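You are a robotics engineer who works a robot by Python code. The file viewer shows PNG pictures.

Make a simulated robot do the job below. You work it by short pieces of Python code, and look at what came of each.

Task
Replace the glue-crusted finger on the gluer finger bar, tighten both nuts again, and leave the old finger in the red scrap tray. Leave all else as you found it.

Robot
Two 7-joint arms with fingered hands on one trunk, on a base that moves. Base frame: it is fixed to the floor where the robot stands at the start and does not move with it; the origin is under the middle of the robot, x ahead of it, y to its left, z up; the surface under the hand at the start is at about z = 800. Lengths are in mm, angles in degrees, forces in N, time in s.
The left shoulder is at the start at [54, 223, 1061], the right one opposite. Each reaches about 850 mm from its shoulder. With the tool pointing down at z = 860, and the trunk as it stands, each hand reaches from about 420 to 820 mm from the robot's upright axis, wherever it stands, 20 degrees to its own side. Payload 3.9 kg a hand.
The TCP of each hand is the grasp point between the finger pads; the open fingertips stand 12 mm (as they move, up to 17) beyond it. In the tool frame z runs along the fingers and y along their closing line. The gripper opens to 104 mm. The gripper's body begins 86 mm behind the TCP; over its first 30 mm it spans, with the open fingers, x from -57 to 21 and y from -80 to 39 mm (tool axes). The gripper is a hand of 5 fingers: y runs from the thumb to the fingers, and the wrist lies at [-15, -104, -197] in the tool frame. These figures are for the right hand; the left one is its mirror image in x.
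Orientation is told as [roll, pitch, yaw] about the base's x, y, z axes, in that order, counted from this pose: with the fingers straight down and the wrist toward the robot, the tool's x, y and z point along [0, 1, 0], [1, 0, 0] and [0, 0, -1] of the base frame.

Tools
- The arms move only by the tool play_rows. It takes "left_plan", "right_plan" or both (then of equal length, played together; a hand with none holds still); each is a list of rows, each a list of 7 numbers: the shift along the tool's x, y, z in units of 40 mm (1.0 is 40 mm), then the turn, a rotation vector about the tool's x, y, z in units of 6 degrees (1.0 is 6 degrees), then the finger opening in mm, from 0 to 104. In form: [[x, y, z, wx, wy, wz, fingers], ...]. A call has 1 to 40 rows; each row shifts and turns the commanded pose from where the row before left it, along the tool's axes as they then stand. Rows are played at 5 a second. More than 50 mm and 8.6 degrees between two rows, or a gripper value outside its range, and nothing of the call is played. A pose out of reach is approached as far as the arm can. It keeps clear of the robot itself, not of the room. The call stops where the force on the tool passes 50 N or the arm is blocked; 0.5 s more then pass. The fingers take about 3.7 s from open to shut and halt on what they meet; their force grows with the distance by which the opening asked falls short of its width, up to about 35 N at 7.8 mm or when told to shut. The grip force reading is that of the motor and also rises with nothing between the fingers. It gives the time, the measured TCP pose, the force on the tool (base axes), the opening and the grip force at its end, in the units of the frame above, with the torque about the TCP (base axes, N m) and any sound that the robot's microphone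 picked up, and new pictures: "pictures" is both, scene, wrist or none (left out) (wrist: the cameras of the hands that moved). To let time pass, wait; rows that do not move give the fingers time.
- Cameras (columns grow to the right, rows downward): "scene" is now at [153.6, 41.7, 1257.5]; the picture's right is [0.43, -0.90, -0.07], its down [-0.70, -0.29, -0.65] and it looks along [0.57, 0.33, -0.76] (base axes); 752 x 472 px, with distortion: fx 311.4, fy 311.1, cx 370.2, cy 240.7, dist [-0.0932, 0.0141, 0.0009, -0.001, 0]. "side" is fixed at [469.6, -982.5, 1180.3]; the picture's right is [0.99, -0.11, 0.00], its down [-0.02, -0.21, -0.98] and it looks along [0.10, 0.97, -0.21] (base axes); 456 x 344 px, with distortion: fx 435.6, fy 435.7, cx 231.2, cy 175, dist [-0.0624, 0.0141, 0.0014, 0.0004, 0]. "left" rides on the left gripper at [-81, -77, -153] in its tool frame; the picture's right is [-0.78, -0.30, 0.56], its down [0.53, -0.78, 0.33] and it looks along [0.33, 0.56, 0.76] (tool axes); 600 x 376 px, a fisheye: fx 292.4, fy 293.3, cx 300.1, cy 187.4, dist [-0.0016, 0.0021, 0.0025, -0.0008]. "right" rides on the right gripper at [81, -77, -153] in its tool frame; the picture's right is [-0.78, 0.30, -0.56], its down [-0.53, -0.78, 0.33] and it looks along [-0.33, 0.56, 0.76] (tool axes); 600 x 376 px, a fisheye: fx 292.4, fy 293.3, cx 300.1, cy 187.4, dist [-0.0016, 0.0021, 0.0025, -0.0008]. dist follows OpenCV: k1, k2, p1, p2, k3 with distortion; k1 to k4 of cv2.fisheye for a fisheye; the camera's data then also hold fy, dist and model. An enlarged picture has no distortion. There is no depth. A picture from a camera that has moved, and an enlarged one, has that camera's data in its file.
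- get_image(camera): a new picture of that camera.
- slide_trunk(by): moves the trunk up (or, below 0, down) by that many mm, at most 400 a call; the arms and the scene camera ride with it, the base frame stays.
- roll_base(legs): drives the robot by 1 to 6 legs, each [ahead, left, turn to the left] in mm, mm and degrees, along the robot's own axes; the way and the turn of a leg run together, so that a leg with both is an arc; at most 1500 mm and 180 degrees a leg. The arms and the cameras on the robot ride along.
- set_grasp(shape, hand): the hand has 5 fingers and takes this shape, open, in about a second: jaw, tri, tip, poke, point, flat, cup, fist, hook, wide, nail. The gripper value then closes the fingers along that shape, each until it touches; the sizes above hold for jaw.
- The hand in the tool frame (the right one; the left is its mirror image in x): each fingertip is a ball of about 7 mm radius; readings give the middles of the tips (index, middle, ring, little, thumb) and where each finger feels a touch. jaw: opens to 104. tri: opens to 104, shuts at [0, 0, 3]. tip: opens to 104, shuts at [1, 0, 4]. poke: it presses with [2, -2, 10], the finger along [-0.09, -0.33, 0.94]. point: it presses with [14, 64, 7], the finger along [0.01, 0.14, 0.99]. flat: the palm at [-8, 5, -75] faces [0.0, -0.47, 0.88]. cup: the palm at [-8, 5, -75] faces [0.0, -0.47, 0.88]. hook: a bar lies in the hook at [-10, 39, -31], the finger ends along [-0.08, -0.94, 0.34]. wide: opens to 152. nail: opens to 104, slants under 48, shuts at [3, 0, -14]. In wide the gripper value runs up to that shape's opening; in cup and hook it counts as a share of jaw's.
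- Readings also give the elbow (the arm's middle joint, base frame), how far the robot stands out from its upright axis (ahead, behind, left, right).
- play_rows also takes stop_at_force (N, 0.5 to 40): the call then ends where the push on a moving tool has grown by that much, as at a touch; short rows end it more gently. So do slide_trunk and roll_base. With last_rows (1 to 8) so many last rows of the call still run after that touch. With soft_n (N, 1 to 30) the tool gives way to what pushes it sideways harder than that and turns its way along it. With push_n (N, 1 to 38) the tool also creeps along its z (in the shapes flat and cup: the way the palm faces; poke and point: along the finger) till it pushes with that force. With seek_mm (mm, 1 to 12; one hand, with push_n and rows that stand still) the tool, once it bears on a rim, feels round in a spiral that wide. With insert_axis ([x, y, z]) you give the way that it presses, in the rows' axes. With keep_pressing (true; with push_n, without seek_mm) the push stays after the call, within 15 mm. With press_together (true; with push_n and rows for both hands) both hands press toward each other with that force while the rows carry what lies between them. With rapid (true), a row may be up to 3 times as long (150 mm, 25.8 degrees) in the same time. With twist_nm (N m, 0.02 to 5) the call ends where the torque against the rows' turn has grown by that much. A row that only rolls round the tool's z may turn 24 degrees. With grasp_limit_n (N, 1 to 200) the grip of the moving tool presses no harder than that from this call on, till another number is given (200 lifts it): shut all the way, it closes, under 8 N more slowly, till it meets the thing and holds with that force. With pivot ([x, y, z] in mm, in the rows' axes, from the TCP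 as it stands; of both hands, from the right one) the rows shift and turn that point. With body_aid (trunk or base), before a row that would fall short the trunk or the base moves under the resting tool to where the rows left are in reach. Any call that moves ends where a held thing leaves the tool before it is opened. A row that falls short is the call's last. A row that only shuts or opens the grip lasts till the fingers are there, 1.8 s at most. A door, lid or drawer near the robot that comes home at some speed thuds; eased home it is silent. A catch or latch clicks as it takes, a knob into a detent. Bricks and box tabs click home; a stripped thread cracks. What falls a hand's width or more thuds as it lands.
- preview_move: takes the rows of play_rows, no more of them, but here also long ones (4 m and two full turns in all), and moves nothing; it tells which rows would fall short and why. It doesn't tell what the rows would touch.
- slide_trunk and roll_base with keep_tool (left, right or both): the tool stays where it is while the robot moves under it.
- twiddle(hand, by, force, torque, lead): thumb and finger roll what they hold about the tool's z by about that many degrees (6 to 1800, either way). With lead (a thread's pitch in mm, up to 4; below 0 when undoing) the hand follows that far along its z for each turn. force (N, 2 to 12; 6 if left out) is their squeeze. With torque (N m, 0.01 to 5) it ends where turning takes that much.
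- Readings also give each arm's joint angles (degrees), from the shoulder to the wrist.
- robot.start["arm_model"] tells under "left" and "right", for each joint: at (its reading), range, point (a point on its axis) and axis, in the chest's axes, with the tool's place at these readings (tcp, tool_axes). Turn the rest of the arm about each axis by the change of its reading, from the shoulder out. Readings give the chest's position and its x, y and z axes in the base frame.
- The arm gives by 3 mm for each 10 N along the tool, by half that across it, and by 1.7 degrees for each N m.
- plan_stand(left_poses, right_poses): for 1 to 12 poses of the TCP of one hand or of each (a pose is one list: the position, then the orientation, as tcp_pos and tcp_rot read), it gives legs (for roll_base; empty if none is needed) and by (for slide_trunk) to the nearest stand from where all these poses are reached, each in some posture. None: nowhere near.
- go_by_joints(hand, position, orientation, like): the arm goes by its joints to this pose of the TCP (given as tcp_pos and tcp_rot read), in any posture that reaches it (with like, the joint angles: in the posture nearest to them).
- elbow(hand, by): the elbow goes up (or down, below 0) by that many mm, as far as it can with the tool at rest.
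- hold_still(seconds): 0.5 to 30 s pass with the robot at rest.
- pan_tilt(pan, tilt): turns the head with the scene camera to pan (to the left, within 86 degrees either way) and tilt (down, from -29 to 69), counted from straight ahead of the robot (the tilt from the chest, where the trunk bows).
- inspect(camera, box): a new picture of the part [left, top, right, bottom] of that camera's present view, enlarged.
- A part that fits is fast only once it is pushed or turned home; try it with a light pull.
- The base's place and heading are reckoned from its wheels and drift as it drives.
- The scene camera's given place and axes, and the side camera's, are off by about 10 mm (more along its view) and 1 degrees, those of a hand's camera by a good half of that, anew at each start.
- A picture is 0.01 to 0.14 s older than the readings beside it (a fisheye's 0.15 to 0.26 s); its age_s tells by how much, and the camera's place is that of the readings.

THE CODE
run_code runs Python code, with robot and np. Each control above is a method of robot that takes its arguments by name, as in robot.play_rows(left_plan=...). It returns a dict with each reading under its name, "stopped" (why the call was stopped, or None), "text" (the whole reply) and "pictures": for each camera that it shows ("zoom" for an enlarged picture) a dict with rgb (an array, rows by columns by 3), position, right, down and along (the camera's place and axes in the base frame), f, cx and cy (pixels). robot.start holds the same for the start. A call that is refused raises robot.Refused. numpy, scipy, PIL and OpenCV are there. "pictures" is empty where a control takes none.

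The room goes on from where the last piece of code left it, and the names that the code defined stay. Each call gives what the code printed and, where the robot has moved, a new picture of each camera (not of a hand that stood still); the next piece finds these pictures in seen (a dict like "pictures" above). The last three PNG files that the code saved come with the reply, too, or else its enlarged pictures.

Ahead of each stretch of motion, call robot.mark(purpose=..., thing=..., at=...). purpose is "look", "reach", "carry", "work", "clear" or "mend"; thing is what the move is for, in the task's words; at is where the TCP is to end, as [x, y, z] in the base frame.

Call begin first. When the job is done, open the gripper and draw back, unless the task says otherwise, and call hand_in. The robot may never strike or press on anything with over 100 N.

Request:
begin()

```text
The code runs in /workdir/runs/start0.
time_s: 0.0
left_tcp_pos: [541.9, 267.9, 969.4]
left_tcp_rot: [0.0, 0.0, 0.0]
left_wrist_force: [0.3, 0.0, 0.6]
left_torque: [-0.01, -0.02, -0.04]
left_grip_width: 103.9
left_grip_force: 0.0
left_shape: jaw
left_fingertips: [[-6.3, 57.8, 2.9], [11.4, 59.6, 3.8], [28.0, 60.3, -0.5], [43.6, 56.9, -19.9], [0.9, -58.7, 2.5]]
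left_joint angles: [67.3, 37.5, -21.9, 108.4, 45.1, -110.8, 30.4]
left_elbow: [290.4, 416.5, 937.2]
right_tcp_pos: [451.2, -176.6, 1039.1]
right_tcp_rot: [0.0, 0.1, 0.0]
right_wrist_force: [-0.2, -0.1, -0.1]
right_torque: [-0.03, -0.02, -0.01]
right_grip_width: 103.8
right_grip_force: 0.1
right_shape: jaw
right_fingertips: [[5.5, 57.7, 3.1], [-11.2, 59.0, 4.4], [-27.5, 58.9, 0.0], [-42.5, 57.0, -18.8], [0.3, -58.9, 2.5]]
right_joint angles: [96.5, 43.4, -49.1, 122.0, -108.8, 113.2, -115.4]
right_elbow: [304.0, -437.6, 1066.1]
trunk travel left (down, up): [-184.0, 207.0]
robot x, y, heading: [-2.9, -5.8, -0.1]
stands out: [619.0, 420.0, 495.0, 514.0]
chest position: [17.3, 0.2, 1067.3]
chest axes: [[0.988, 0.0, -0.1547], [0.0, 1.0, -0.0002], [0.1547, 0.0002, 0.988]]
head pan, tilt: [25.8, 41.2]
at 0 s; pictures: scene, right, left, side
```

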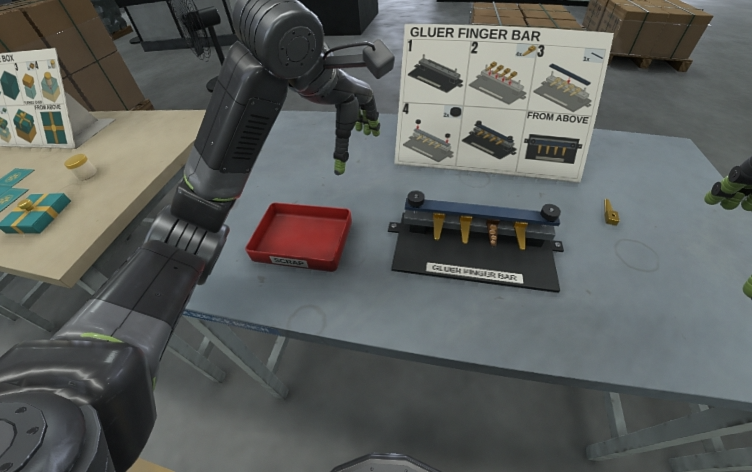

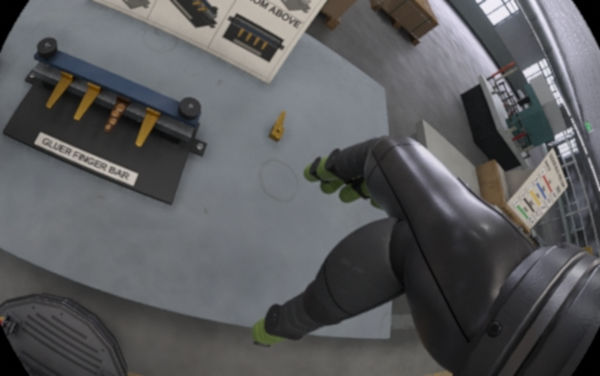

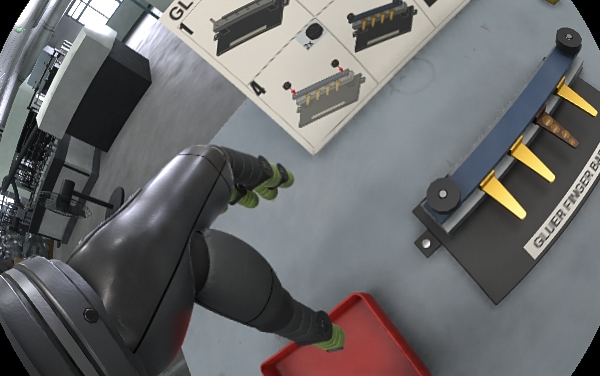

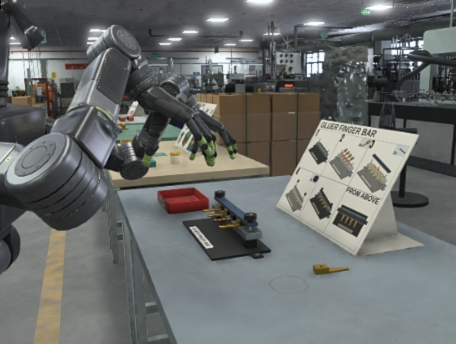

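```python
from PIL import Image
import cv2
def save(p,name):
    Image.fromarray(p['rgb'] if isinstance(p,dict) else p).save(name)
print(robot.start.keys())
S0=robot.start['pictures']
for k,v in S0.items(): print(k,{a:(b if a!='rgb' else b.shape) for a,b in v.items()})
r=robot.inspect(camera='scene',box=[385,15,625,190]); z=r['pictures']['zoom']; save(z,'a.png'); print({a:(b if a!='rgb' else b.shape) for a,b in z.items()})
r=robot.inspect(camera='scene',box=[380,170,580,300]); zs_bar=r['pictures']['zoom']; save(zs_bar,'b.png')
r=robot.inspect(camera='side',box=[170,180,290,270]); zside_bar=r['pictures']['zoom']; save(zside_bar,'c.png')
```

```text
dict_keys(['stopped', 'text', 'time_s', 'left_tcp_pos', 'left_tcp_rot', 'left_wrist_force', 'left_torque', 'left_grip_width', 'left_grip_force', 'left_shape', 'left_fingertips', 'left_joint angles', 'left_elbow', 'right_tcp_pos', 'right_tcp_rot', 'right_wrist_force', 'right_torque', 'right_grip_width', 'right_grip_force', 'right_shape', 'right_fingertips', 'right_joint angles', 'right_elbow', 'trunk travel left (down, up)', 'robot x, y, heading', 'stands out', 'chest position', 'chest axes', 'head pan, tilt', 'pictures', 'arm_model'])
scene {'position': array([ 153.6,   41.7, 1257.5]), 'right': array([ 0.4292, -0.9007, -0.067 ]), 'down': array([-0.7024, -0.2862, -0.6517]), 'along': array([ 0.5678,  0.3268, -0.7555]), 'f': 311.4, 'cx': 370.2, 'cy': 240.7, 'fy': 311.1, 'dist': array([-0.0932,  0.0141,  0.0009, -0.001 ,  0.    ]), 'model': 'radial', 'age_s': 0.027, 'rgb': (472, 752, 3)}
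right {'position': array([ 375.3,  -95.8, 1193.2]), 'right': array([ 0.2964, -0.7764,  0.5561]), 'down': array([-0.7772, -0.5345, -0.3321]), 'along': array([ 0.5551, -0.3337, -0.7618]), 'f': 292.4, 'cx': 300.1, 'cy': 187.4, 'fy': 293.3, 'dist': array([-0.0016,  0.0021,  0.0025, -0.0008]), 'model': 'fisheye', 'age_s': 0.183, 'rgb': (376, 600, 3)}
left {'position': array([ 466.8,  186.6, 1122.2]), 'right': array([-0.2965, -0.7763, -0.5562]), 'down': array([-0.7772,  0.5346, -0.3319]), 'along': array([ 0.555 ,  0.3339, -0.7619]), 'f': 292.4, 'cx': 300.1, 'cy': 187.4, 'fy': 293.3, 'dist': array([-0.0016,  0.0021,  0.0025, -0.0008]), 'model': 'fisheye', 'age_s': 0.151, 'rgb': (376, 600, 3)}
side {'position': array([ 469.6, -982.5, 1180.3]), 'right': array([ 0.9944, -0.1059,  0.    ]), 'down': array([-0.0219, -0.2059, -0.9783]), 'along': array([ 0.1036,  0.9728, -0.2071]), 'f': 435.6, 'cx': 231.2, 'cy': 175.0, 'fy': 435.7, 'dist': array([-0.0624,  0.0141,  0.0014,  0.0004,  0.    ]), 'model': 'radial', 'age_s': 0.041, 'rgb': (344, 456, 3)}
{'position': array([ 153.6,   41.7, 1257.5]), 'right': array([ 0.4292, -0.9007, -0.067 ]), 'down': array([-0.7024, -0.2862, -0.6517]), 'along': array([ 0.5678,  0.3268, -0.7555]), 'f': 719.4, 'cx': 26.4, 'cy': 589.1, 'age_s': 0.027, 'rgb': (472, 752, 3)}
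at 0 s; pictures: a.png, b.png, c.png
```

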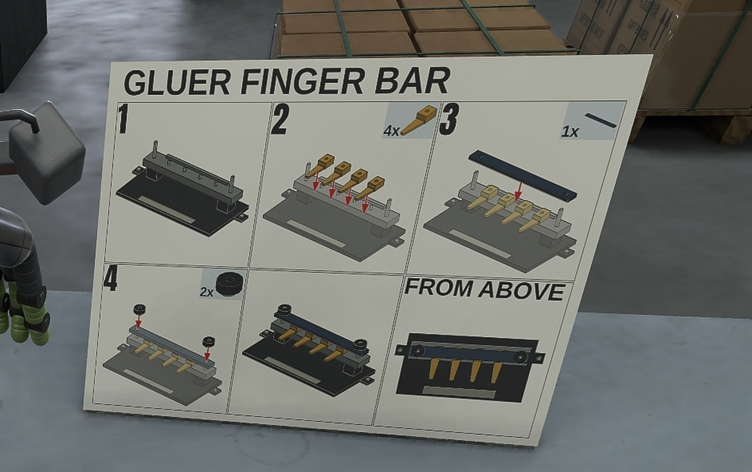

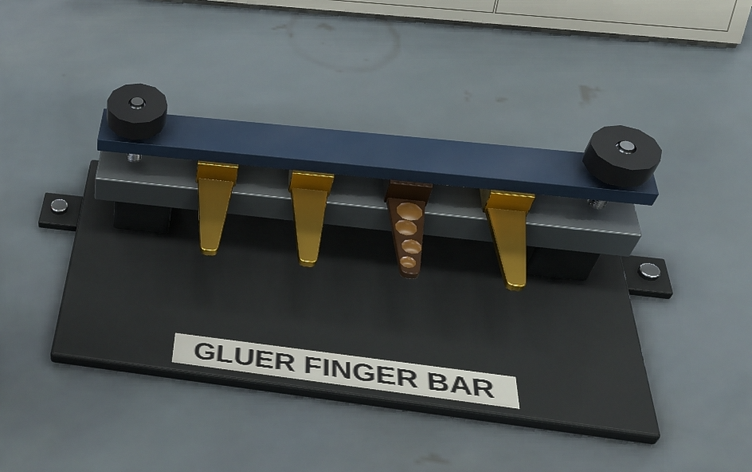

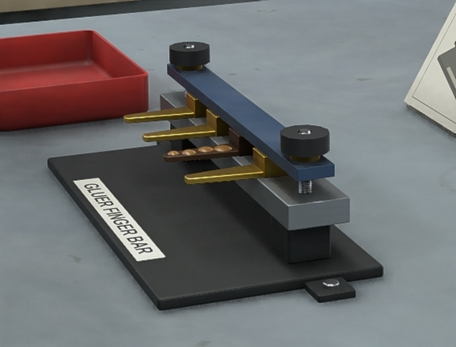

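```python
r=robot.inspect(camera='scene',box=[398,40,535,112]); save(r['pictures']['zoom'],'a.png')
r=robot.inspect(camera='scene',box=[520,40,615,115]); save(r['pictures']['zoom'],'b.png')
r=robot.inspect(camera='scene',box=[570,185,660,240]); zs_new=r['pictures']['zoom']; save(zs_new,'c.png')
```

```text
at 0 s; pictures: a.png, b.png, c.png
```

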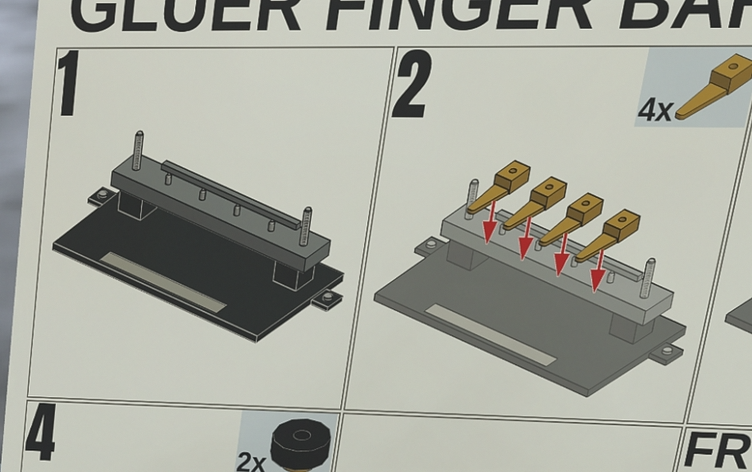

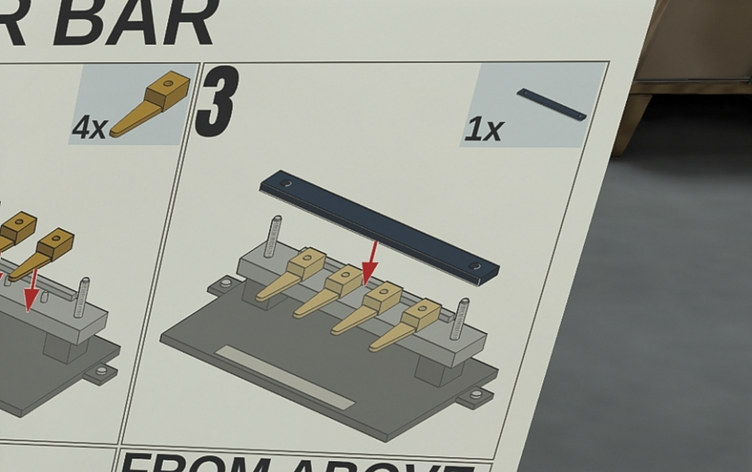

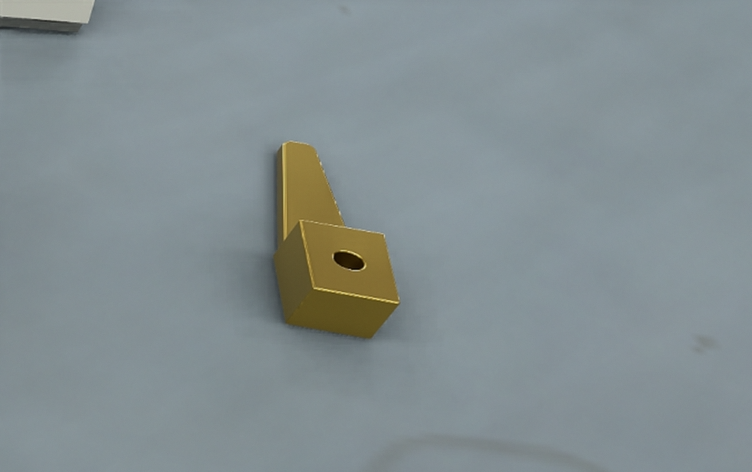

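```python
r=robot.inspect(camera='side',box=[295,245,370,295]); zside_new=r['pictures']['zoom']; save(zside_new,'a.png')
r=robot.inspect(camera='right',box=[235,98,325,155]); zr_new=r['pictures']['zoom']; save(zr_new,'b.png')
r=robot.inspect(camera='left',box=[400,130,560,270]); zl_bar=r['pictures']['zoom']; save(zl_bar,'c.png')
```

```text
at 0 s; pictures: a.png, b.png, c.png
```

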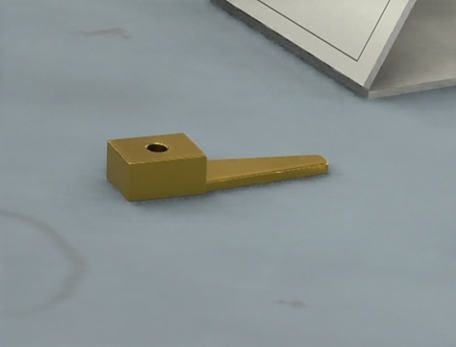

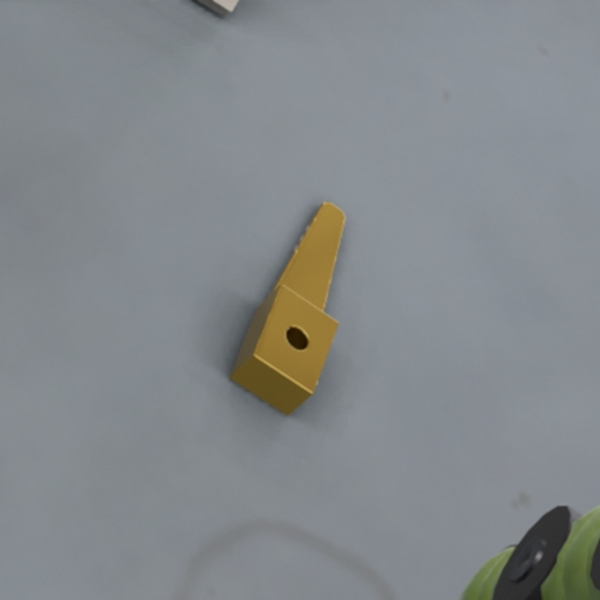

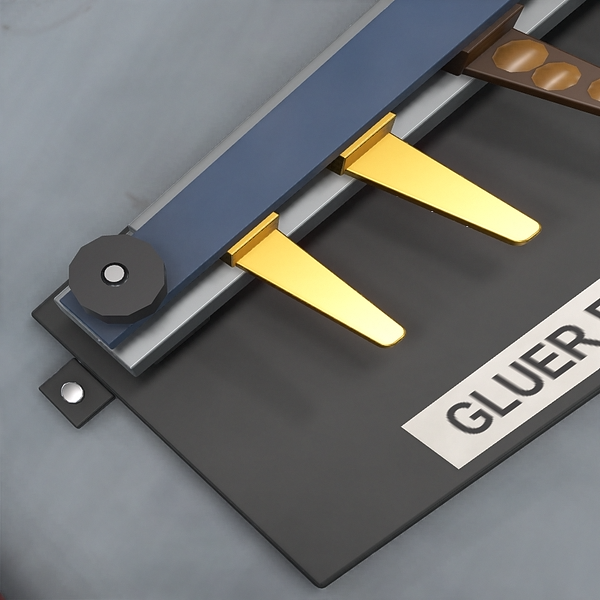

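```python
from scipy.spatial.transform import Rotation as Rot
def ray(p,u,v):
    f=p['f']; fy=p.get('fy',f)
    K=np.array([[f,0,p['cx']],[0,fy,p['cy']],[0,0,1.]])
    pt=np.array([[[u,v]]],float)
    if p.get('model')=='fisheye': n=cv2.fisheye.undistortPoints(pt,K,np.array(p['dist']))[0,0]
    elif p.get('model')=='radial': n=cv2.undistortPoints(pt,K,np.array(p['dist']))[0,0]
    else: n=np.array([(u-p['cx'])/f,(v-p['cy'])/fy])
    d=n[0]*np.array(p['right'])+n[1]*np.array(p['down'])+np.array(p['along'])
    return np.array(p['position'],float),d/np.linalg.norm(d)
def proj(p,X):
    X=np.array(X,float)-p['position']; c=np.array([X@p['right'],X@p['down'],X@p['along']])
    f=p['f']; fy=p.get('fy',f)
    K=np.array([[f,0,p['cx']],[0,fy,p['cy']],[0,0,1.]])
    if p.get('model')=='fisheye': return cv2.fisheye.projectPoints(c.reshape(1,1,3),np.zeros(3),np.zeros(3),K,np.array(p['dist']))[0][0,0]
    if p.get('model')=='radial': return cv2.projectPoints(c.reshape(1,1,3),np.zeros(3),np.zeros(3),K,np.array(p['dist']))[0][0,0]
    return np.array([f*c[0]/c[2]+p['cx'],fy*c[1]/c[2]+p['cy']])
def onz(p,u,v,z):
    o,d=ray(p,u,v); return o+d*(z-o[2])/d[2]
def tri(obs):
    A=np.zeros((3,3));b=np.zeros(3);R=[]
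    for p,u,v in obs:
        o,d=ray(p,u,v);M=np.eye(3)-np.outer(d,d);A+=M;b+=M@o;R.append((o,M))
    X=np.linalg.solve(A,b)
    return X.round(1),[round(float(np.linalg.norm(M@(X-o))),1) for o,M in R]
def zoom(cam,box,name=None):
    z=robot.inspect(camera=cam,box=[int(round(b)) for b in box])['pictures']['zoom']
    if name: save(z,name)
    return z
np.set_printoptions(suppress=True,precision=2,linewidth=160)
zr_bar=zoom('right',[0,25,220,215],'a.png')
zl_bar2=zoom('left',[500,10,600,160],'b.png')
zr_nut=zoom('right',[125,80,220,165],'c.png')
for z in (zr_bar,zl_bar2,zr_nut,zr_new,zl_bar): print({a:(b if a!='rgb' else b.shape) for a,b in z.items()})
print(tri([(zs_bar,136,101),(zside_bar,189,45),(zl_bar,114,273)]))
print(tri([(zs_bar,627,146),(zside_bar,305,130),(S0['left'],569,37),(S0['right'],190,105)]))
print(tri([(zs_new,349,260),(zside_new,157,147),(zr_new,297,338)]))
print(robot.start['arm_model'])
```

```text
{'position': array([ 375.3,  -95.8, 1193.2]), 'right': array([ 0.3 , -0.78,  0.56]), 'down': array([-0.78, -0.53, -0.33]), 'along': array([ 0.56, -0.33, -0.76]), 'f': 261.3, 'cx': 560.2, 'cy': 560.2, 'age_s': 0.183, 'rgb': (600, 600, 3)}
{'position': array([ 466.8,  186.6, 1122.2]), 'right': array([-0.3 , -0.78, -0.56]), 'down': array([-0.78,  0.53, -0.33]), 'along': array([ 0.56,  0.33, -0.76]), 'f': 295.2, 'cx': -33.1, 'cy': 632.8, 'age_s': 0.151, 'rgb': (600, 600, 3)}
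{'position': array([ 375.3,  -95.8, 1193.2]), 'right': array([ 0.3 , -0.78,  0.56]), 'down': array([-0.78, -0.53, -0.33]), 'along': array([ 0.56, -0.33, -0.76]), 'f': 1363.4, 'cx': 983.6, 'cy': 654.0, 'age_s': 0.183, 'rgb': (600, 600, 3)}
{'position': array([ 375.3,  -95.8, 1193.2]), 'right': array([ 0.3 , -0.78,  0.56]), 'down': array([-0.78, -0.53, -0.33]), 'along': array([ 0.56, -0.33, -0.76]), 'f': 1865.2, 'cx': 435.6, 'cy': 702.3, 'age_s': 0.183, 'rgb': (600, 600, 3)}
{'position': array([ 466.8,  186.6, 1122.2]), 'right': array([-0.3 , -0.78, -0.56]), 'down': array([-0.78,  0.53, -0.33]), 'along': array([ 0.56,  0.33, -0.76]), 'f': 648.4, 'cx': -230.8, 'cy': 257.7, 'age_s': 0.151, 'rgb': (600, 600, 3)}
(array([556.1, 171.6, 888.4]), [0.9, 5.0, 5.8])
(array([607.6, -48.6, 888.2]), [4.8, 5.7, 5.8, 3.0])
(array([ 732.3, -187.5,  816. ]), [3.4, 5.6, 6.1])
{'left': {'at': [67.33, 37.51, -21.91, 108.41, 45.11, -110.8, 30.43], 'range': [[-66.0, 170.0], [-23.0, 147.0], [-147.0, 147.0], [2.0, 144.0], [-164.0, 164.0], [-115.0, 115.0], [-172.0, 172.0]], 'point': [[37.8, 153.3, 0.4], [37.8, 222.8, 0.4], [109.8, 282.7, -29.5], [289.1, 416.4, -83.8], [336.2, 380.3, -4.8], [399.0, 283.0, 165.1], [438.5, 283.0, 126.9]], 'axis': [[0.0, -1.0, -0.0002], [0.3836, -0.0002, 0.9235], [-0.7326, -0.6089, 0.3042], [0.3785, -0.7359, -0.5614], [-0.3055, 0.4733, -0.8263], [-0.3519, -0.8624, -0.3639], [-0.7186, -0.0002, 0.6954]], 'slides': [False, False, False, False, False, False, False], 'tcp': [532.8, 268.0, -13.5], 'tool_axes': [[-0.0003, 1.0, -0.0001], [0.9878, 0.0003, 0.1554], [0.1554, 0.0, -0.9878]]}, 'right': {'at': [96.5, 43.35, -49.11, 121.99, -108.85, 113.24, -115.41], 'range': [[-66.0, 170.0], [-23.0, 147.0], [-147.0, 147.0], [2.0, 144.0], [-164.0, 164.0], [-115.0, 115.0], [-172.0, 172.0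]], 'point': [[37.8, -153.7, 0.4], [37.8, -223.3, 0.3], [108.8, -290.7, 8.6], [283.3, -437.2, 42.0], [299.3, -362.7, 104.9], [297.3, -192.0, 219.6], [336.8, -192.0, 181.4]], 'axis': [[0.0, -1.0, -0.0002], [0.1152, 0.0002, -0.9933], [0.7223, -0.6865, 0.0836], [-0.5335, -0.4761, 0.6991], [-0.0094, 0.8298, 0.558], [-0.6281, 0.4293, -0.649], [0.7187, 0.0003, -0.6953]], 'slides': [False, False, False, False, False, False, False], 'tcp': [431.2, -177.0, 41.0], 'tool_axes': [[-0.0001, 1.0, 0.0003], [0.9878, 0.0001, 0.1555], [0.1555, 0.0003, -0.9878]]}}
at 0 s; pictures: a.png, b.png, c.png
```

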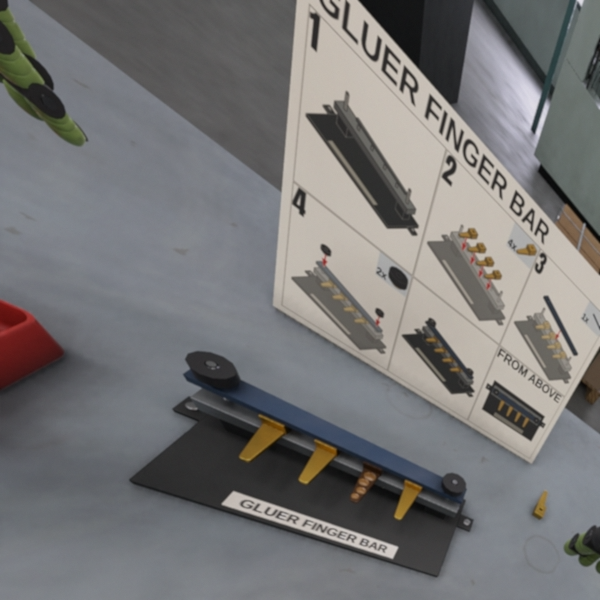

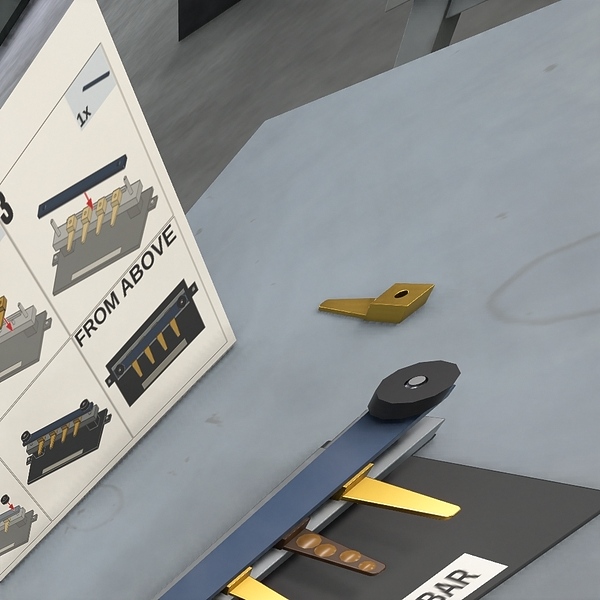

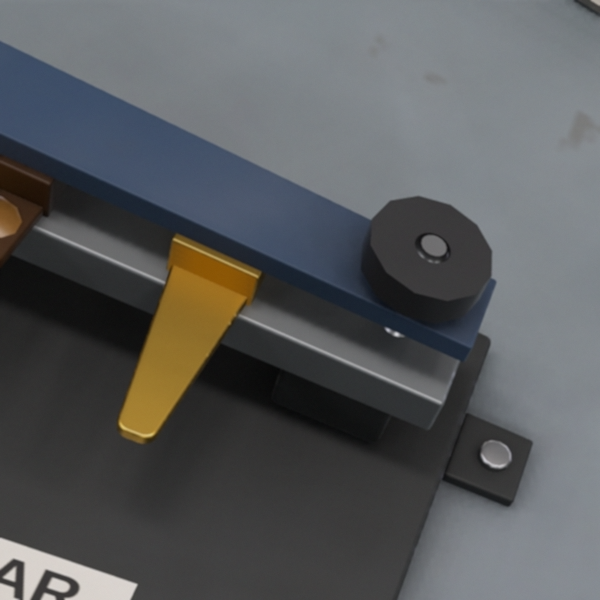

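```python
zside_R=zoom('side',[215,200,290,265],'a.png')
zside_L=zoom('side',[178,182,253,238],'b.png')
zr_L=zoom('right',[15,28,110,125],'c.png')
```

```text
at 0 s; pictures: a.png, b.png, c.png
```

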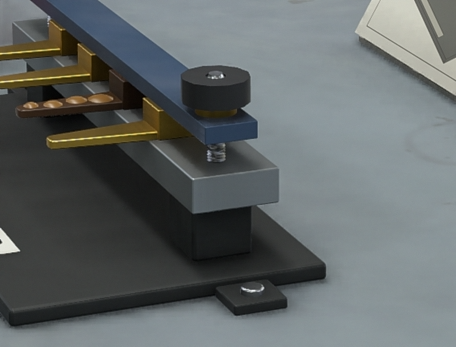

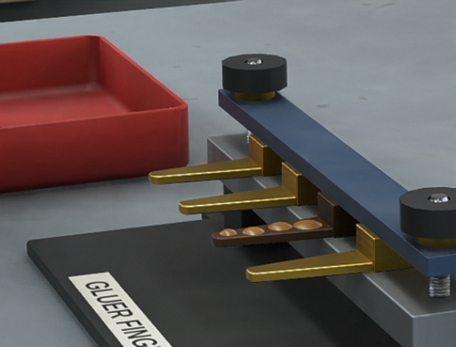

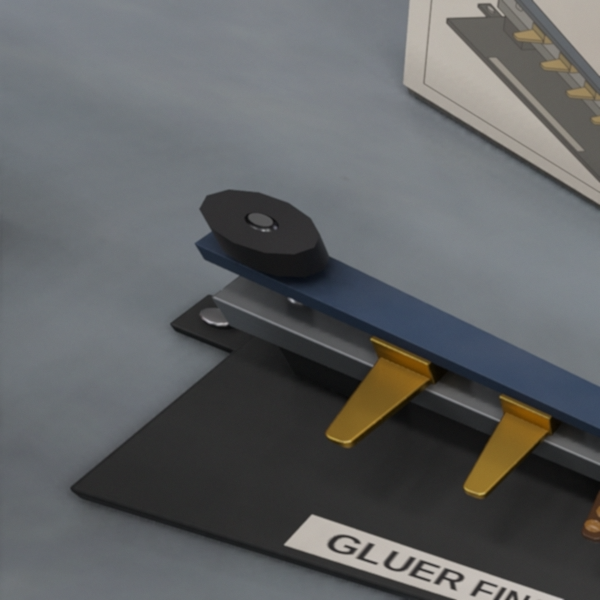

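```python
zs_L=zoom('scene',[380,182,480,250],'a.png')
zs_R=zoom('scene',[475,195,575,260],'b.png')
zs_tray=zoom('scene',[235,190,375,280],'c.png')
```

```text
at 0 s; pictures: a.png, b.png, c.png
```

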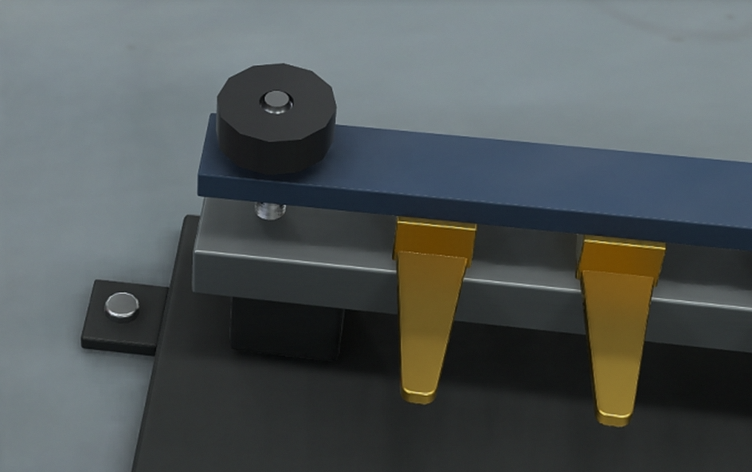

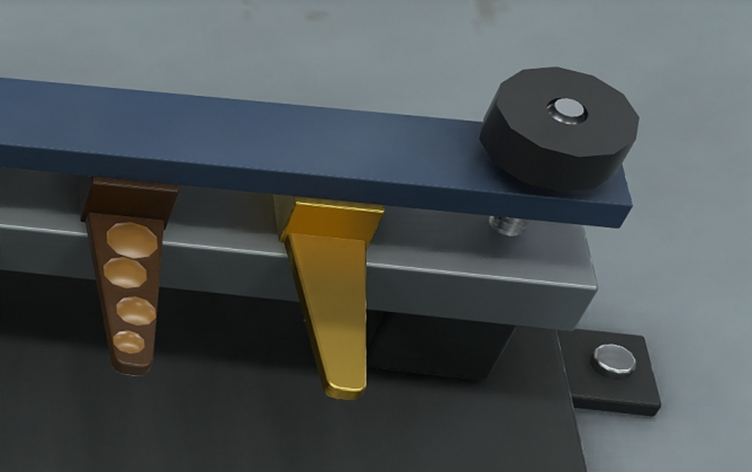

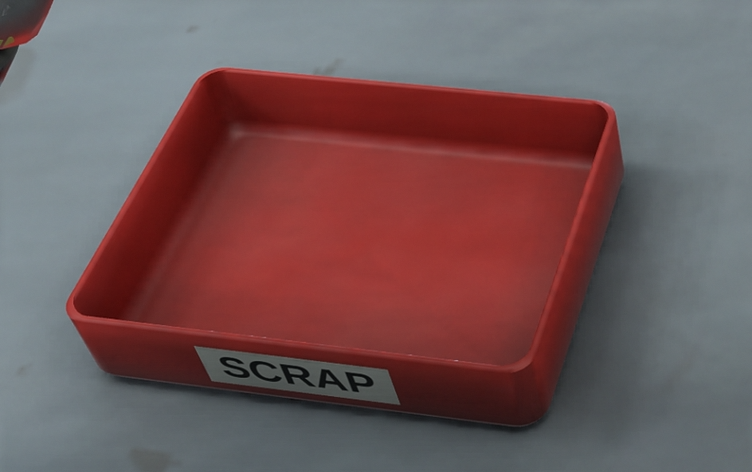

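```python
from scipy.optimize import least_squares
OBS={
'studL':[('scene',zs_L,276,98),('side',zside_L,254,60),('left',zl_bar,114,273),('right',zr_L,260,219)],
'studR':[('scene',zs_R,568,107),('side',zside_R,215,73),('left',zl_bar2,417,380),('right',zr_nut,433,245)],
'lugL':[('scene',zs_L,121,304),('left',zl_bar,71,393)],
'lugR':[('scene',zs_R,615,358),('side',zside_R,253,287),('right',zr_nut,496,454)],
'hole':[('scene',zs_new,349,260),('side',zside_new,157,147),('right',zr_new,297,338),('left',zl_bar2,401,294)],
'barFR':[('scene',zs_R,597,287),('side',zside_R,192,181),('right',zr_nut,442,402)],
'barFL':[('scene',zs_L,193,251),('side',zside_L,207,138),('right',zr_L,213,298),('left',zl_bar,131,367)],
'stripFR':[('scene',zs_R,632,205),('side',zside_R,205,127),('right',zr_nut,470,348)],
'stripFL':[('scene',zs_L,198,175),('side',zside_L,219,91),('right',zr_L,196,244),('left',zl_bar,110,342)],
'stripBR':[('side',zside_R,257,122),('right',zr_nut,495,281)],
'stripBL':[('scene',zs_L,210,114),('left',zl_bar,55,297)],
'plateFL':[('scene',zs_bar,51,354),('side',zside_L,27,241),('right',zr_L,71,489),('left',zl_bar,322,586)],
'plateFR':[('scene',zs_bar,659,436),('side',zside_R,10,312)],
'tip1':[('scene',zs_L,418,393),('side',zside_L,151,175),('right',zr_L,338,439),('left',zl_bar,398,341)],
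'tip2':[('scene',zs_L,614,415),('side',zside_L,181,205),('right',zr_L,473,492),('left',zl_bar,533,238)],
'tip4':[('scene',zs_R,346,390),('side',zside_R,48,139),('right',zr_nut,135,434),('left',zl_bar2,456,513)],
'nA':[('scene',zs_new,313,288),('side',zside_new,108,140),('right',zr_new,254,355),('left',zl_bar2,404,308)],
'nB':[('scene',zs_new,399,302),('side',zside_new,129,164),('right',zr_new,312,393),('left',zl_bar2,434,284)],
'nC':[('scene',zs_new,384,234),('side',zside_new,207,156),('right',zr_new,339,322),('left',zl_bar2,398,282)],
'nD':[('scene',zs_new,300,220),('side',zside_new,183,133),('right',zr_new,282,285),('left',zl_bar2,368,305)],
'ntip':[('scene',zs_new,298,142),('side',zside_new,324,158),('right',zr_new,335,206),('left',zl_bar2,321,303)],
}
CAMS=['scene','side','left','right']
CAL={c:np.zeros(6) for c in CAMS}
def corr(p,cam,d=None):
    d=CAL[cam] if d is None else d
    Rc=np.array([p['right'],p['down'],p['along']]).T
    q=dict(p); q['position']=np.array(p['position'])+Rc@d[:3]
    R2=Rc@Rot.from_rotvec(np.radians(d[3:])).as_matrix()
    q['right'],q['down'],q['along']=R2.T
    return q
SIG={'scene':[5,5,9,.6,.6,.6],'side':[5,5,9,.6,.6,.6],'left':[3,3,5,.35,.35,.35],'right':[3,3,5,.35,.35,.35]}
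def bundle(OBS,KNOWN={},extra=None):
    names=list(OBS)
    X0=[KNOWN[n][0] if n in KNOWN else tri([(corr(p,c),u,v) for c,p,u,v in OBS[n]])[0] for n in names]
    def res(x):
        r=[];cal={c:x[6*i:6*i+6] for i,c in enumerate(CAMS)};P=dict(zip(names,x[24:].reshape(-1,3)))
        for n in names:
            for c,p,u,v in OBS[n]: r+=list((proj(corr(p,c,cal[c]),P[n])-[u,v])/1.5)
        for c in CAMS: r+=list(cal[c]/SIG[c])
        for n,(X,s) in KNOWN.items(): r+=list((P[n]-X)/s)
        if extra: r+=extra(P)
        return np.array(r)
    s=least_squares(res,np.r_[np.concatenate([CAL[c] for c in CAMS]),np.ravel(X0)],loss='soft_l1')
    return {c:s.x[6*i:6*i+6] for i,c in enumerate(CAMS)},dict(zip(names,s.x[24:].reshape(-1,3))),s
def extra(P):
    return [(P[a][2]-P[b][2])/0.3 for a,b in [('studL','studR'),('lugL','lugR'),('barFR','barFL'),('stripFR','stripFL'),('plateFL','plateFR'),('tip1','tip4'),('nA','nC'),('nB','nD')]]
CAL,P,s=bundle(OBS,extra=extra)
print(CAL,s.cost)
for n in P: print(n,P[n],[ (proj(corr(p,c),P[n])-[u,v]).round(1).tolist() for c,p,u,v in OBS[n]])
```

```text
{'scene': array([ 1.14,  1.59, 11.81, -0.05, -0.07, -0.16]), 'side': array([-1.87,  0.65, -2.71, -0.06, -0.32,  0.73]), 'left': array([-1.43, -2.28, -1.86,  0.03,  0.08,  0.14]), 'right': array([-1.31,  0.66, -0.87,  0.23,  0.26, -0.57])} 17.355337752784088
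studL [551.7  170.85 888.64] [[-0.8, -0.1], [0.1, -0.7], [0.3, 0.0], [0.6, 0.3]]
studR [603.73 -47.28 888.64] [[0.0, 0.1], [-0.1, -0.4], [-0.0, 0.7], [0.3, -0.0]]
lugL [542.37 209.91 806.81] [[-0.5, 0.2], [0.3, -0.9]]
lugR [613.39 -86.47 806.8 ] [[0.0, -0.5], [-0.6, 0.4], [0.1, 0.0]]
hole [ 728.89 -183.5   813.54] [[0.2, -0.1], [-0.5, 0.3], [0.3, -0.2], [-0.2, 0.5]]
barFR [591.19 -68.54 848.98] [[-0.5, 0.0], [1.1, -1.6], [0.2, 1.3]]
barFL [530.54 183.73 848.99] [[0.6, 0.2], [0.5, 0.2], [0.0, -0.7], [-0.1, 1.2]]
stripFR [596.42 -67.37 871.18] [[-0.5, 0.3], [-0.2, 0.5], [0.6, -0.2]]
stripFL [536.2  185.01 871.11] [[0.6, -0.8], [-0.4, -0.7], [0.3, 0.3], [-0.3, 1.7]]
stripBR [619.49 -61.73 870.65] [[0.1, -0.0], [-0.0, 0.0]]
stripBL [561.97 191.78 868.08] [[0.3, -0.0], [-0.2, 0.4]]
plateFL [446.69 173.24 806.73] [[0.7, -0.2], [-0.0, 0.6], [0.2, 0.1], [-0.6, 0.9]]
plateFR [511.62 -97.48 806.67] [[0.2, 0.3], [0.2, -0.9]]
tip1 [502.02 114.39 852.9 ] [[-0.2, 0.1], [0.0, 0.7], [-1.2, 0.8], [-0.1, -2.3]]
tip2 [512.56  69.66 853.04] [[-0.4, 0.6], [-0.3, -0.1], [-0.5, 0.0], [-0.1, -3.4]]
tip4 [533.85 -20.02 852.86] [[0.8, -0.3], [-0.0, 0.9], [-1.0, -0.3], [0.2, -0.3]]
nA [ 714.54 -174.97  813.19] [[0.0, -0.4], [-0.1, 0.3], [-0.6, -0.7], [2.6, -1.7]]
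nB [ 716.18 -194.41  813.26] [[-0.1, 0.7], [0.4, -0.5], [0.4, 0.1], [-0.3, 1.1]]
nC [ 743.5  -192.25  813.3 ] [[0.3, -0.2], [-0.2, 0.2], [0.2, 0.8], [-3.2, 1.6]]
nD [ 741.67 -172.62  813.2 ] [[0.1, 0.1], [0.2, 0.2], [-0.6, -0.8], [2.0, -1.2]]
ntip [ 790.12 -177.72  803.44] [[-0.3, -0.0], [0.1, 0.0], [0.2, -0.0], [0.7, 0.1]]
at 0 s; pictures: none, as the robot has not moved
```

```python
R0=np.array([[0,1,0],[1,0,0],[0,0,-1.]]).T
def RM(rot): return Rot.from_euler('xyz',rot,degrees=True).as_matrix()@R0
def RPY(R): return Rot.from_matrix(R@R0.T).as_euler('xyz',degrees=True)
sc=corr(S0['scene'],'scene'); sd=corr(S0['side'],'side')
print('card bottom',onz(sc,395,163,800),onz(sc,581,181,800))
print('card topR',tri([(sc,615,33),(sd,418,135)]),'topL',tri([(sc,405,25),(sd,321,120)]))
zt=corr(zs_tray,'scene')
print('tray BR',tri([(zt,612,105),(corr(zside_L,'side'),185,104)]))
for uv in [(210,68),(612,103),(528,372),(66,315)]: print(onz(zt,*uv,835))
print('table front',onz(sc,186,313,800),onz(sc,500,366,800),onz(sc,750,404,800))
zr=corr(zs_R,'scene')
print('nut',[np.linalg.norm(onz(zr,*uv,887.5)[:2]-P['studR'][:2]).round(1) for uv in [(639,120),(557,67),(494,99),(577,155)]])
zz=corr(zside_R,'side')
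for zc in range(868,892,2): print(zc,proj(zz,[P['studR'][0]-2,P['studR'][1]-15,zc]))
zt2=zoom('side',[236,208,266,238])
im=cv2.resize(zt2['rgb'],None,fx=2,fy=2,interpolation=cv2.INTER_CUBIC); save(im,'a.png'); print(zt2['f'])
C=(P['studL']+P['studR'])/2; A=(P['studL']-P['studR']);A[2]=0;A/=np.linalg.norm(A);B=np.array([A[1],-A[0],0]);YAW=np.degrees(np.arctan2(B[1],B[0]));print(C,A,B,YAW)
for nm,kw in {
 'nutR':dict(right_poses=[[603.7,-47.3,886,0,0,20]]),
 'nutL':dict(left_poses=[[551.7,170.8,886,0,0,0]]),
 'pick95':dict(right_poses=[[729,-183.5,812,0,0,95]]),
 'pick-85':dict(right_poses=[[729,-183.5,812,0,0,-85]]),
 'place103':dict(right_poses=[[583,39.4,860,0,0,103.4],[583,39.4,910,0,0,103.4]]),
 'place-77':dict(right_poses=[[583,39.4,860,0,0,-76.6],[583,39.4,910,0,0,-76.6]]),
 'oldL':dict(left_poses=[[583,39.4,860,0,0,-76.6],[583,39.4,910,0,0,-76.6]]),
 'stripL':dict(left_poses=[[577.7,61.8,870,0,0,13.4],[577.7,61.8,910,0,0,13.4]]),
 'stripR':dict(right_poses=[[577.7,61.8,870,0,0,13.4],[577.7,61.8,910,0,0,13.4]]),
}.items():
    r=robot.plan_stand(**kw); print(nm,r['text'])
```

```text
card bottom [742.33 289.89 800.  ] [ 836.93 -125.5   800.  ]
card topR (array([ 969.9,  -91.6, 1065.1]), [0.7, 0.7]) topL (array([ 878.3,  319.1, 1063.9]), [0.4, 0.4])
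tray BR (array([525.4, 294. , 835.7]), [0.3, 0.3])
[485.27 453.04 835.  ]
[526.68 294.75 835.  ]
[404.18 260.45 835.  ]
[363.08 421.4  835.  ]
table front [227.9  459.53 800.  ] [355.23 -32.23 800.  ] [ 430.23 -362.33  800.  ]
nut [np.float64(15.1), np.float64(14.9), np.float64(15.1), np.float64(14.5)]
868 [215.58 130.28]
870 [215.55 125.75]
872 [215.53 121.21]
874 [215.51 116.67]
876 [215.49 112.13]
878 [215.47 107.58]
880 [215.45 103.02]
882 [215.42  98.47]
884 [215.4   93.91]
886 [215.38  89.34]
888 [215.36  84.77]
890 [215.34  80.2 ]
5029.1
[577.71  61.78 888.64] [-0.23  0.97  0.  ] [0.97 0.23 0.  ] 13.41381014882741
nutR legs: []
by: 0.0
nutL legs: []
by: 0.0
pick95 legs: [[150.0, -75.0, 0.0]]
by: -100.0
pick-85 legs: [[150.0, 75.0, 0.0]]
by: 0.0
place103 legs: [[75.0, 75.0, 0.0]]
by: 0.0
place-77 legs: [[75.0, 75.0, 0.0]]
by: 0.0
oldL legs: []
by: -100.0
stripL legs: []
by: 0.0
stripR legs: []
by: 0.0
at 0 s; pictures: scene, side, a.png
```

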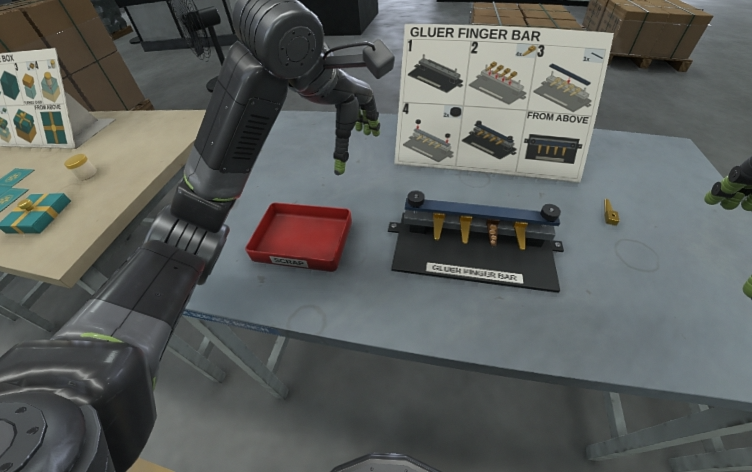

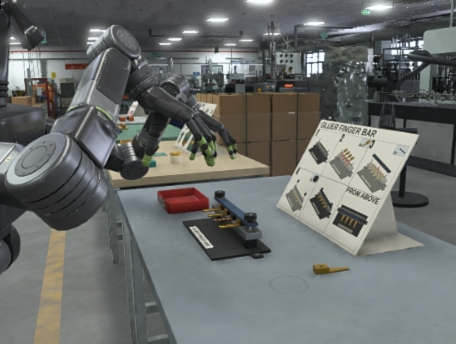

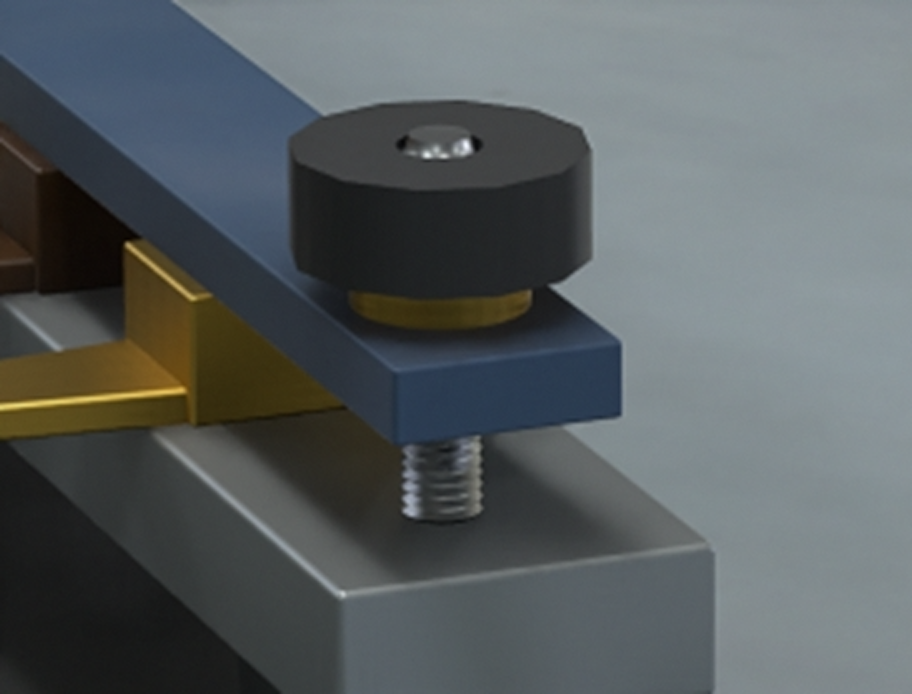

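```python
ST=dict(robot.start)
def pose(h,st=None):
    st=st or ST
    return np.array(st[h+'_tcp_pos'],float),RM(st[h+'_tcp_rot'])
def row(p0,Ra,p1,Rb,g):
    return [float(x) for x in np.r_[Ra.T@(p1-p0)/40,np.degrees(Rot.from_matrix(Ra.T@Rb).as_rotvec())/6,g]]
def longrows(h,wps,g=104):
    p,R=pose(h);out=[]
    for w in wps:
        p1=np.array(w[:3],float);R1=RM(w[3:6]);out.append(row(p,R,p1,R1,g));p,R=p1,R1
    return out
def shifted(wps,dx,dy,dz,dth):
    out=[];Rz=Rot.from_euler('z',-dth,degrees=True).as_matrix()
    for w in wps: out.append(list(Rz@(np.array(w[:3])-[dx,dy,dz]))+[0,0,w[3]-dth])
    return out
WR=[[603.7,-47.3,885,40],[603.7,-47.3,920,40],[580,-170,815,10],[650,-180,880,-40],[729,-183.5,860,-84.6],[729,-183.5,812,-84.6],[729,-183.5,880,-84.6],[660,-100,920,10],[583,39.4,910,103.4],[583,39.4,860,103.4]]
WL=[[551.7,170.8,885,-20],[551.7,170.8,920,-20],[600,280,815,0],[590,200,930,0],[577.7,61.8,870,13.4],[577.7,61.8,920,13.4],[690,90,810,13.4],[640,70,920,-30],[583,39.4,860,-76.6],[583,39.4,920,-76.6],[445,357,880,-30],[445,357,820,-30]]
for sh in [(120,0,0,0),(150,0,0,0),(150,0,80,0),(130,30,50,13)]:
    print('=====',sh)
    print('R',robot.preview_move(right_plan=longrows('right',shifted(WR,*sh)))['text'])
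    print('L',robot.preview_move(left_plan=longrows('left',shifted(WL,*sh)))['text'])
print(robot.plan_stand(right_poses=shifted([WR[i] for i in (0,2,5,6,8,9)],0,0,0,0),left_poses=shifted([WL[i] for i in (0,2,4,6,8,11)],0,0,0,0))['text'])
```

```text
===== (120, 0, 0, 0)
R right hand would fall short: row 9, 10 (row 9: joint 7 at its end (1 is at the shoulder); short by 70.0 mm and 41.0 degrees; another posture of the arm reaches the last pose; with body_aid the robot looks for a place from which the rows are in reach)
right fingertips at the last pose, as now bent (base frame): [[443.0, 94.0, 858.0], [459.0, 99.0, 857.0], [475.0, 103.0, 861.0], [490.0, 105.0, 880.0], [476.0, -18.0, 859.0]]
L every row is in reach
left fingertips at the last pose, as now bent (base frame): [[372.0, 323.0, 818.0], [381.0, 337.0, 817.0], [391.0, 351.0, 821.0], [395.0, 366.0, 840.0], [273.0, 387.0, 819.0]]
===== (150, 0, 0, 0)
R right hand would fall short: row 9, 10 (row 9: joint 7 at its end (1 is at the shoulder); short by 62.0 mm and 37.0 degrees; another posture of the arm reaches the last pose; with body_aid the robot looks for a place from which the rows are in reach)
right fingertips at the last pose, as now bent (base frame): [[413.0, 94.0, 858.0], [429.0, 99.0, 857.0], [445.0, 103.0, 861.0], [460.0, 105.0, 880.0], [446.0, -18.0, 859.0]]
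L every row is in reach
left fingertips at the last pose, as now bent (base frame): [[342.0, 323.0, 818.0], [351.0, 337.0, 817.0], [361.0, 351.0, 821.0], [365.0, 366.0, 840.0], [243.0, 387.0, 819.0]]
===== (150, 0, 80, 0)
R right hand would fall short: row 9, 10 (row 9: joint 7 at its end (1 is at the shoulder); short by 59.0 mm and 35.0 degrees; another posture of the arm reaches the last pose; with body_aid the robot looks for a place from which the rows are in reach)
right fingertips at the last pose, as now bent (base frame): [[413.0, 94.0, 778.0], [429.0, 99.0, 777.0], [446.0, 103.0, 781.0], [461.0, 105.0, 800.0], [446.0, -18.0, 779.0]]
L every row is in reach
left fingertips at the last pose, as now bent (base frame): [[342.0, 323.0, 738.0], [351.0, 337.0, 737.0], [361.0, 351.0, 741.0], [365.0, 366.0, 760.0], [243.0, 387.0, 739.0]]
===== (130, 30, 50, 13)
R right hand would fall short: row 9, 10 (row 9: joint 7 at its end (1 is at the shoulder); short by 61.0 mm and 37.0 degrees; another posture of the arm reaches the last pose; with body_aid the robot looks for a place from which the rows are in reach)
right fingertips at the last pose, as now bent (base frame): [[436.0, -35.0, 808.0], [453.0, -34.0, 807.0], [470.0, -34.0, 811.0], [485.0, -36.0, 830.0], [443.0, -152.0, 809.0]]
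L every row is in reach
left fingertips at the last pose, as now bent (base frame): [[418.0, 204.0, 768.0], [431.0, 216.0, 767.0], [443.0, 227.0, 771.0], [451.0, 240.0, 790.0], [337.0, 288.0, 769.0]]
legs: [[150.0, 0.0, 0.0]]
by: -100.0
at 0 s; pictures: scene, side
```

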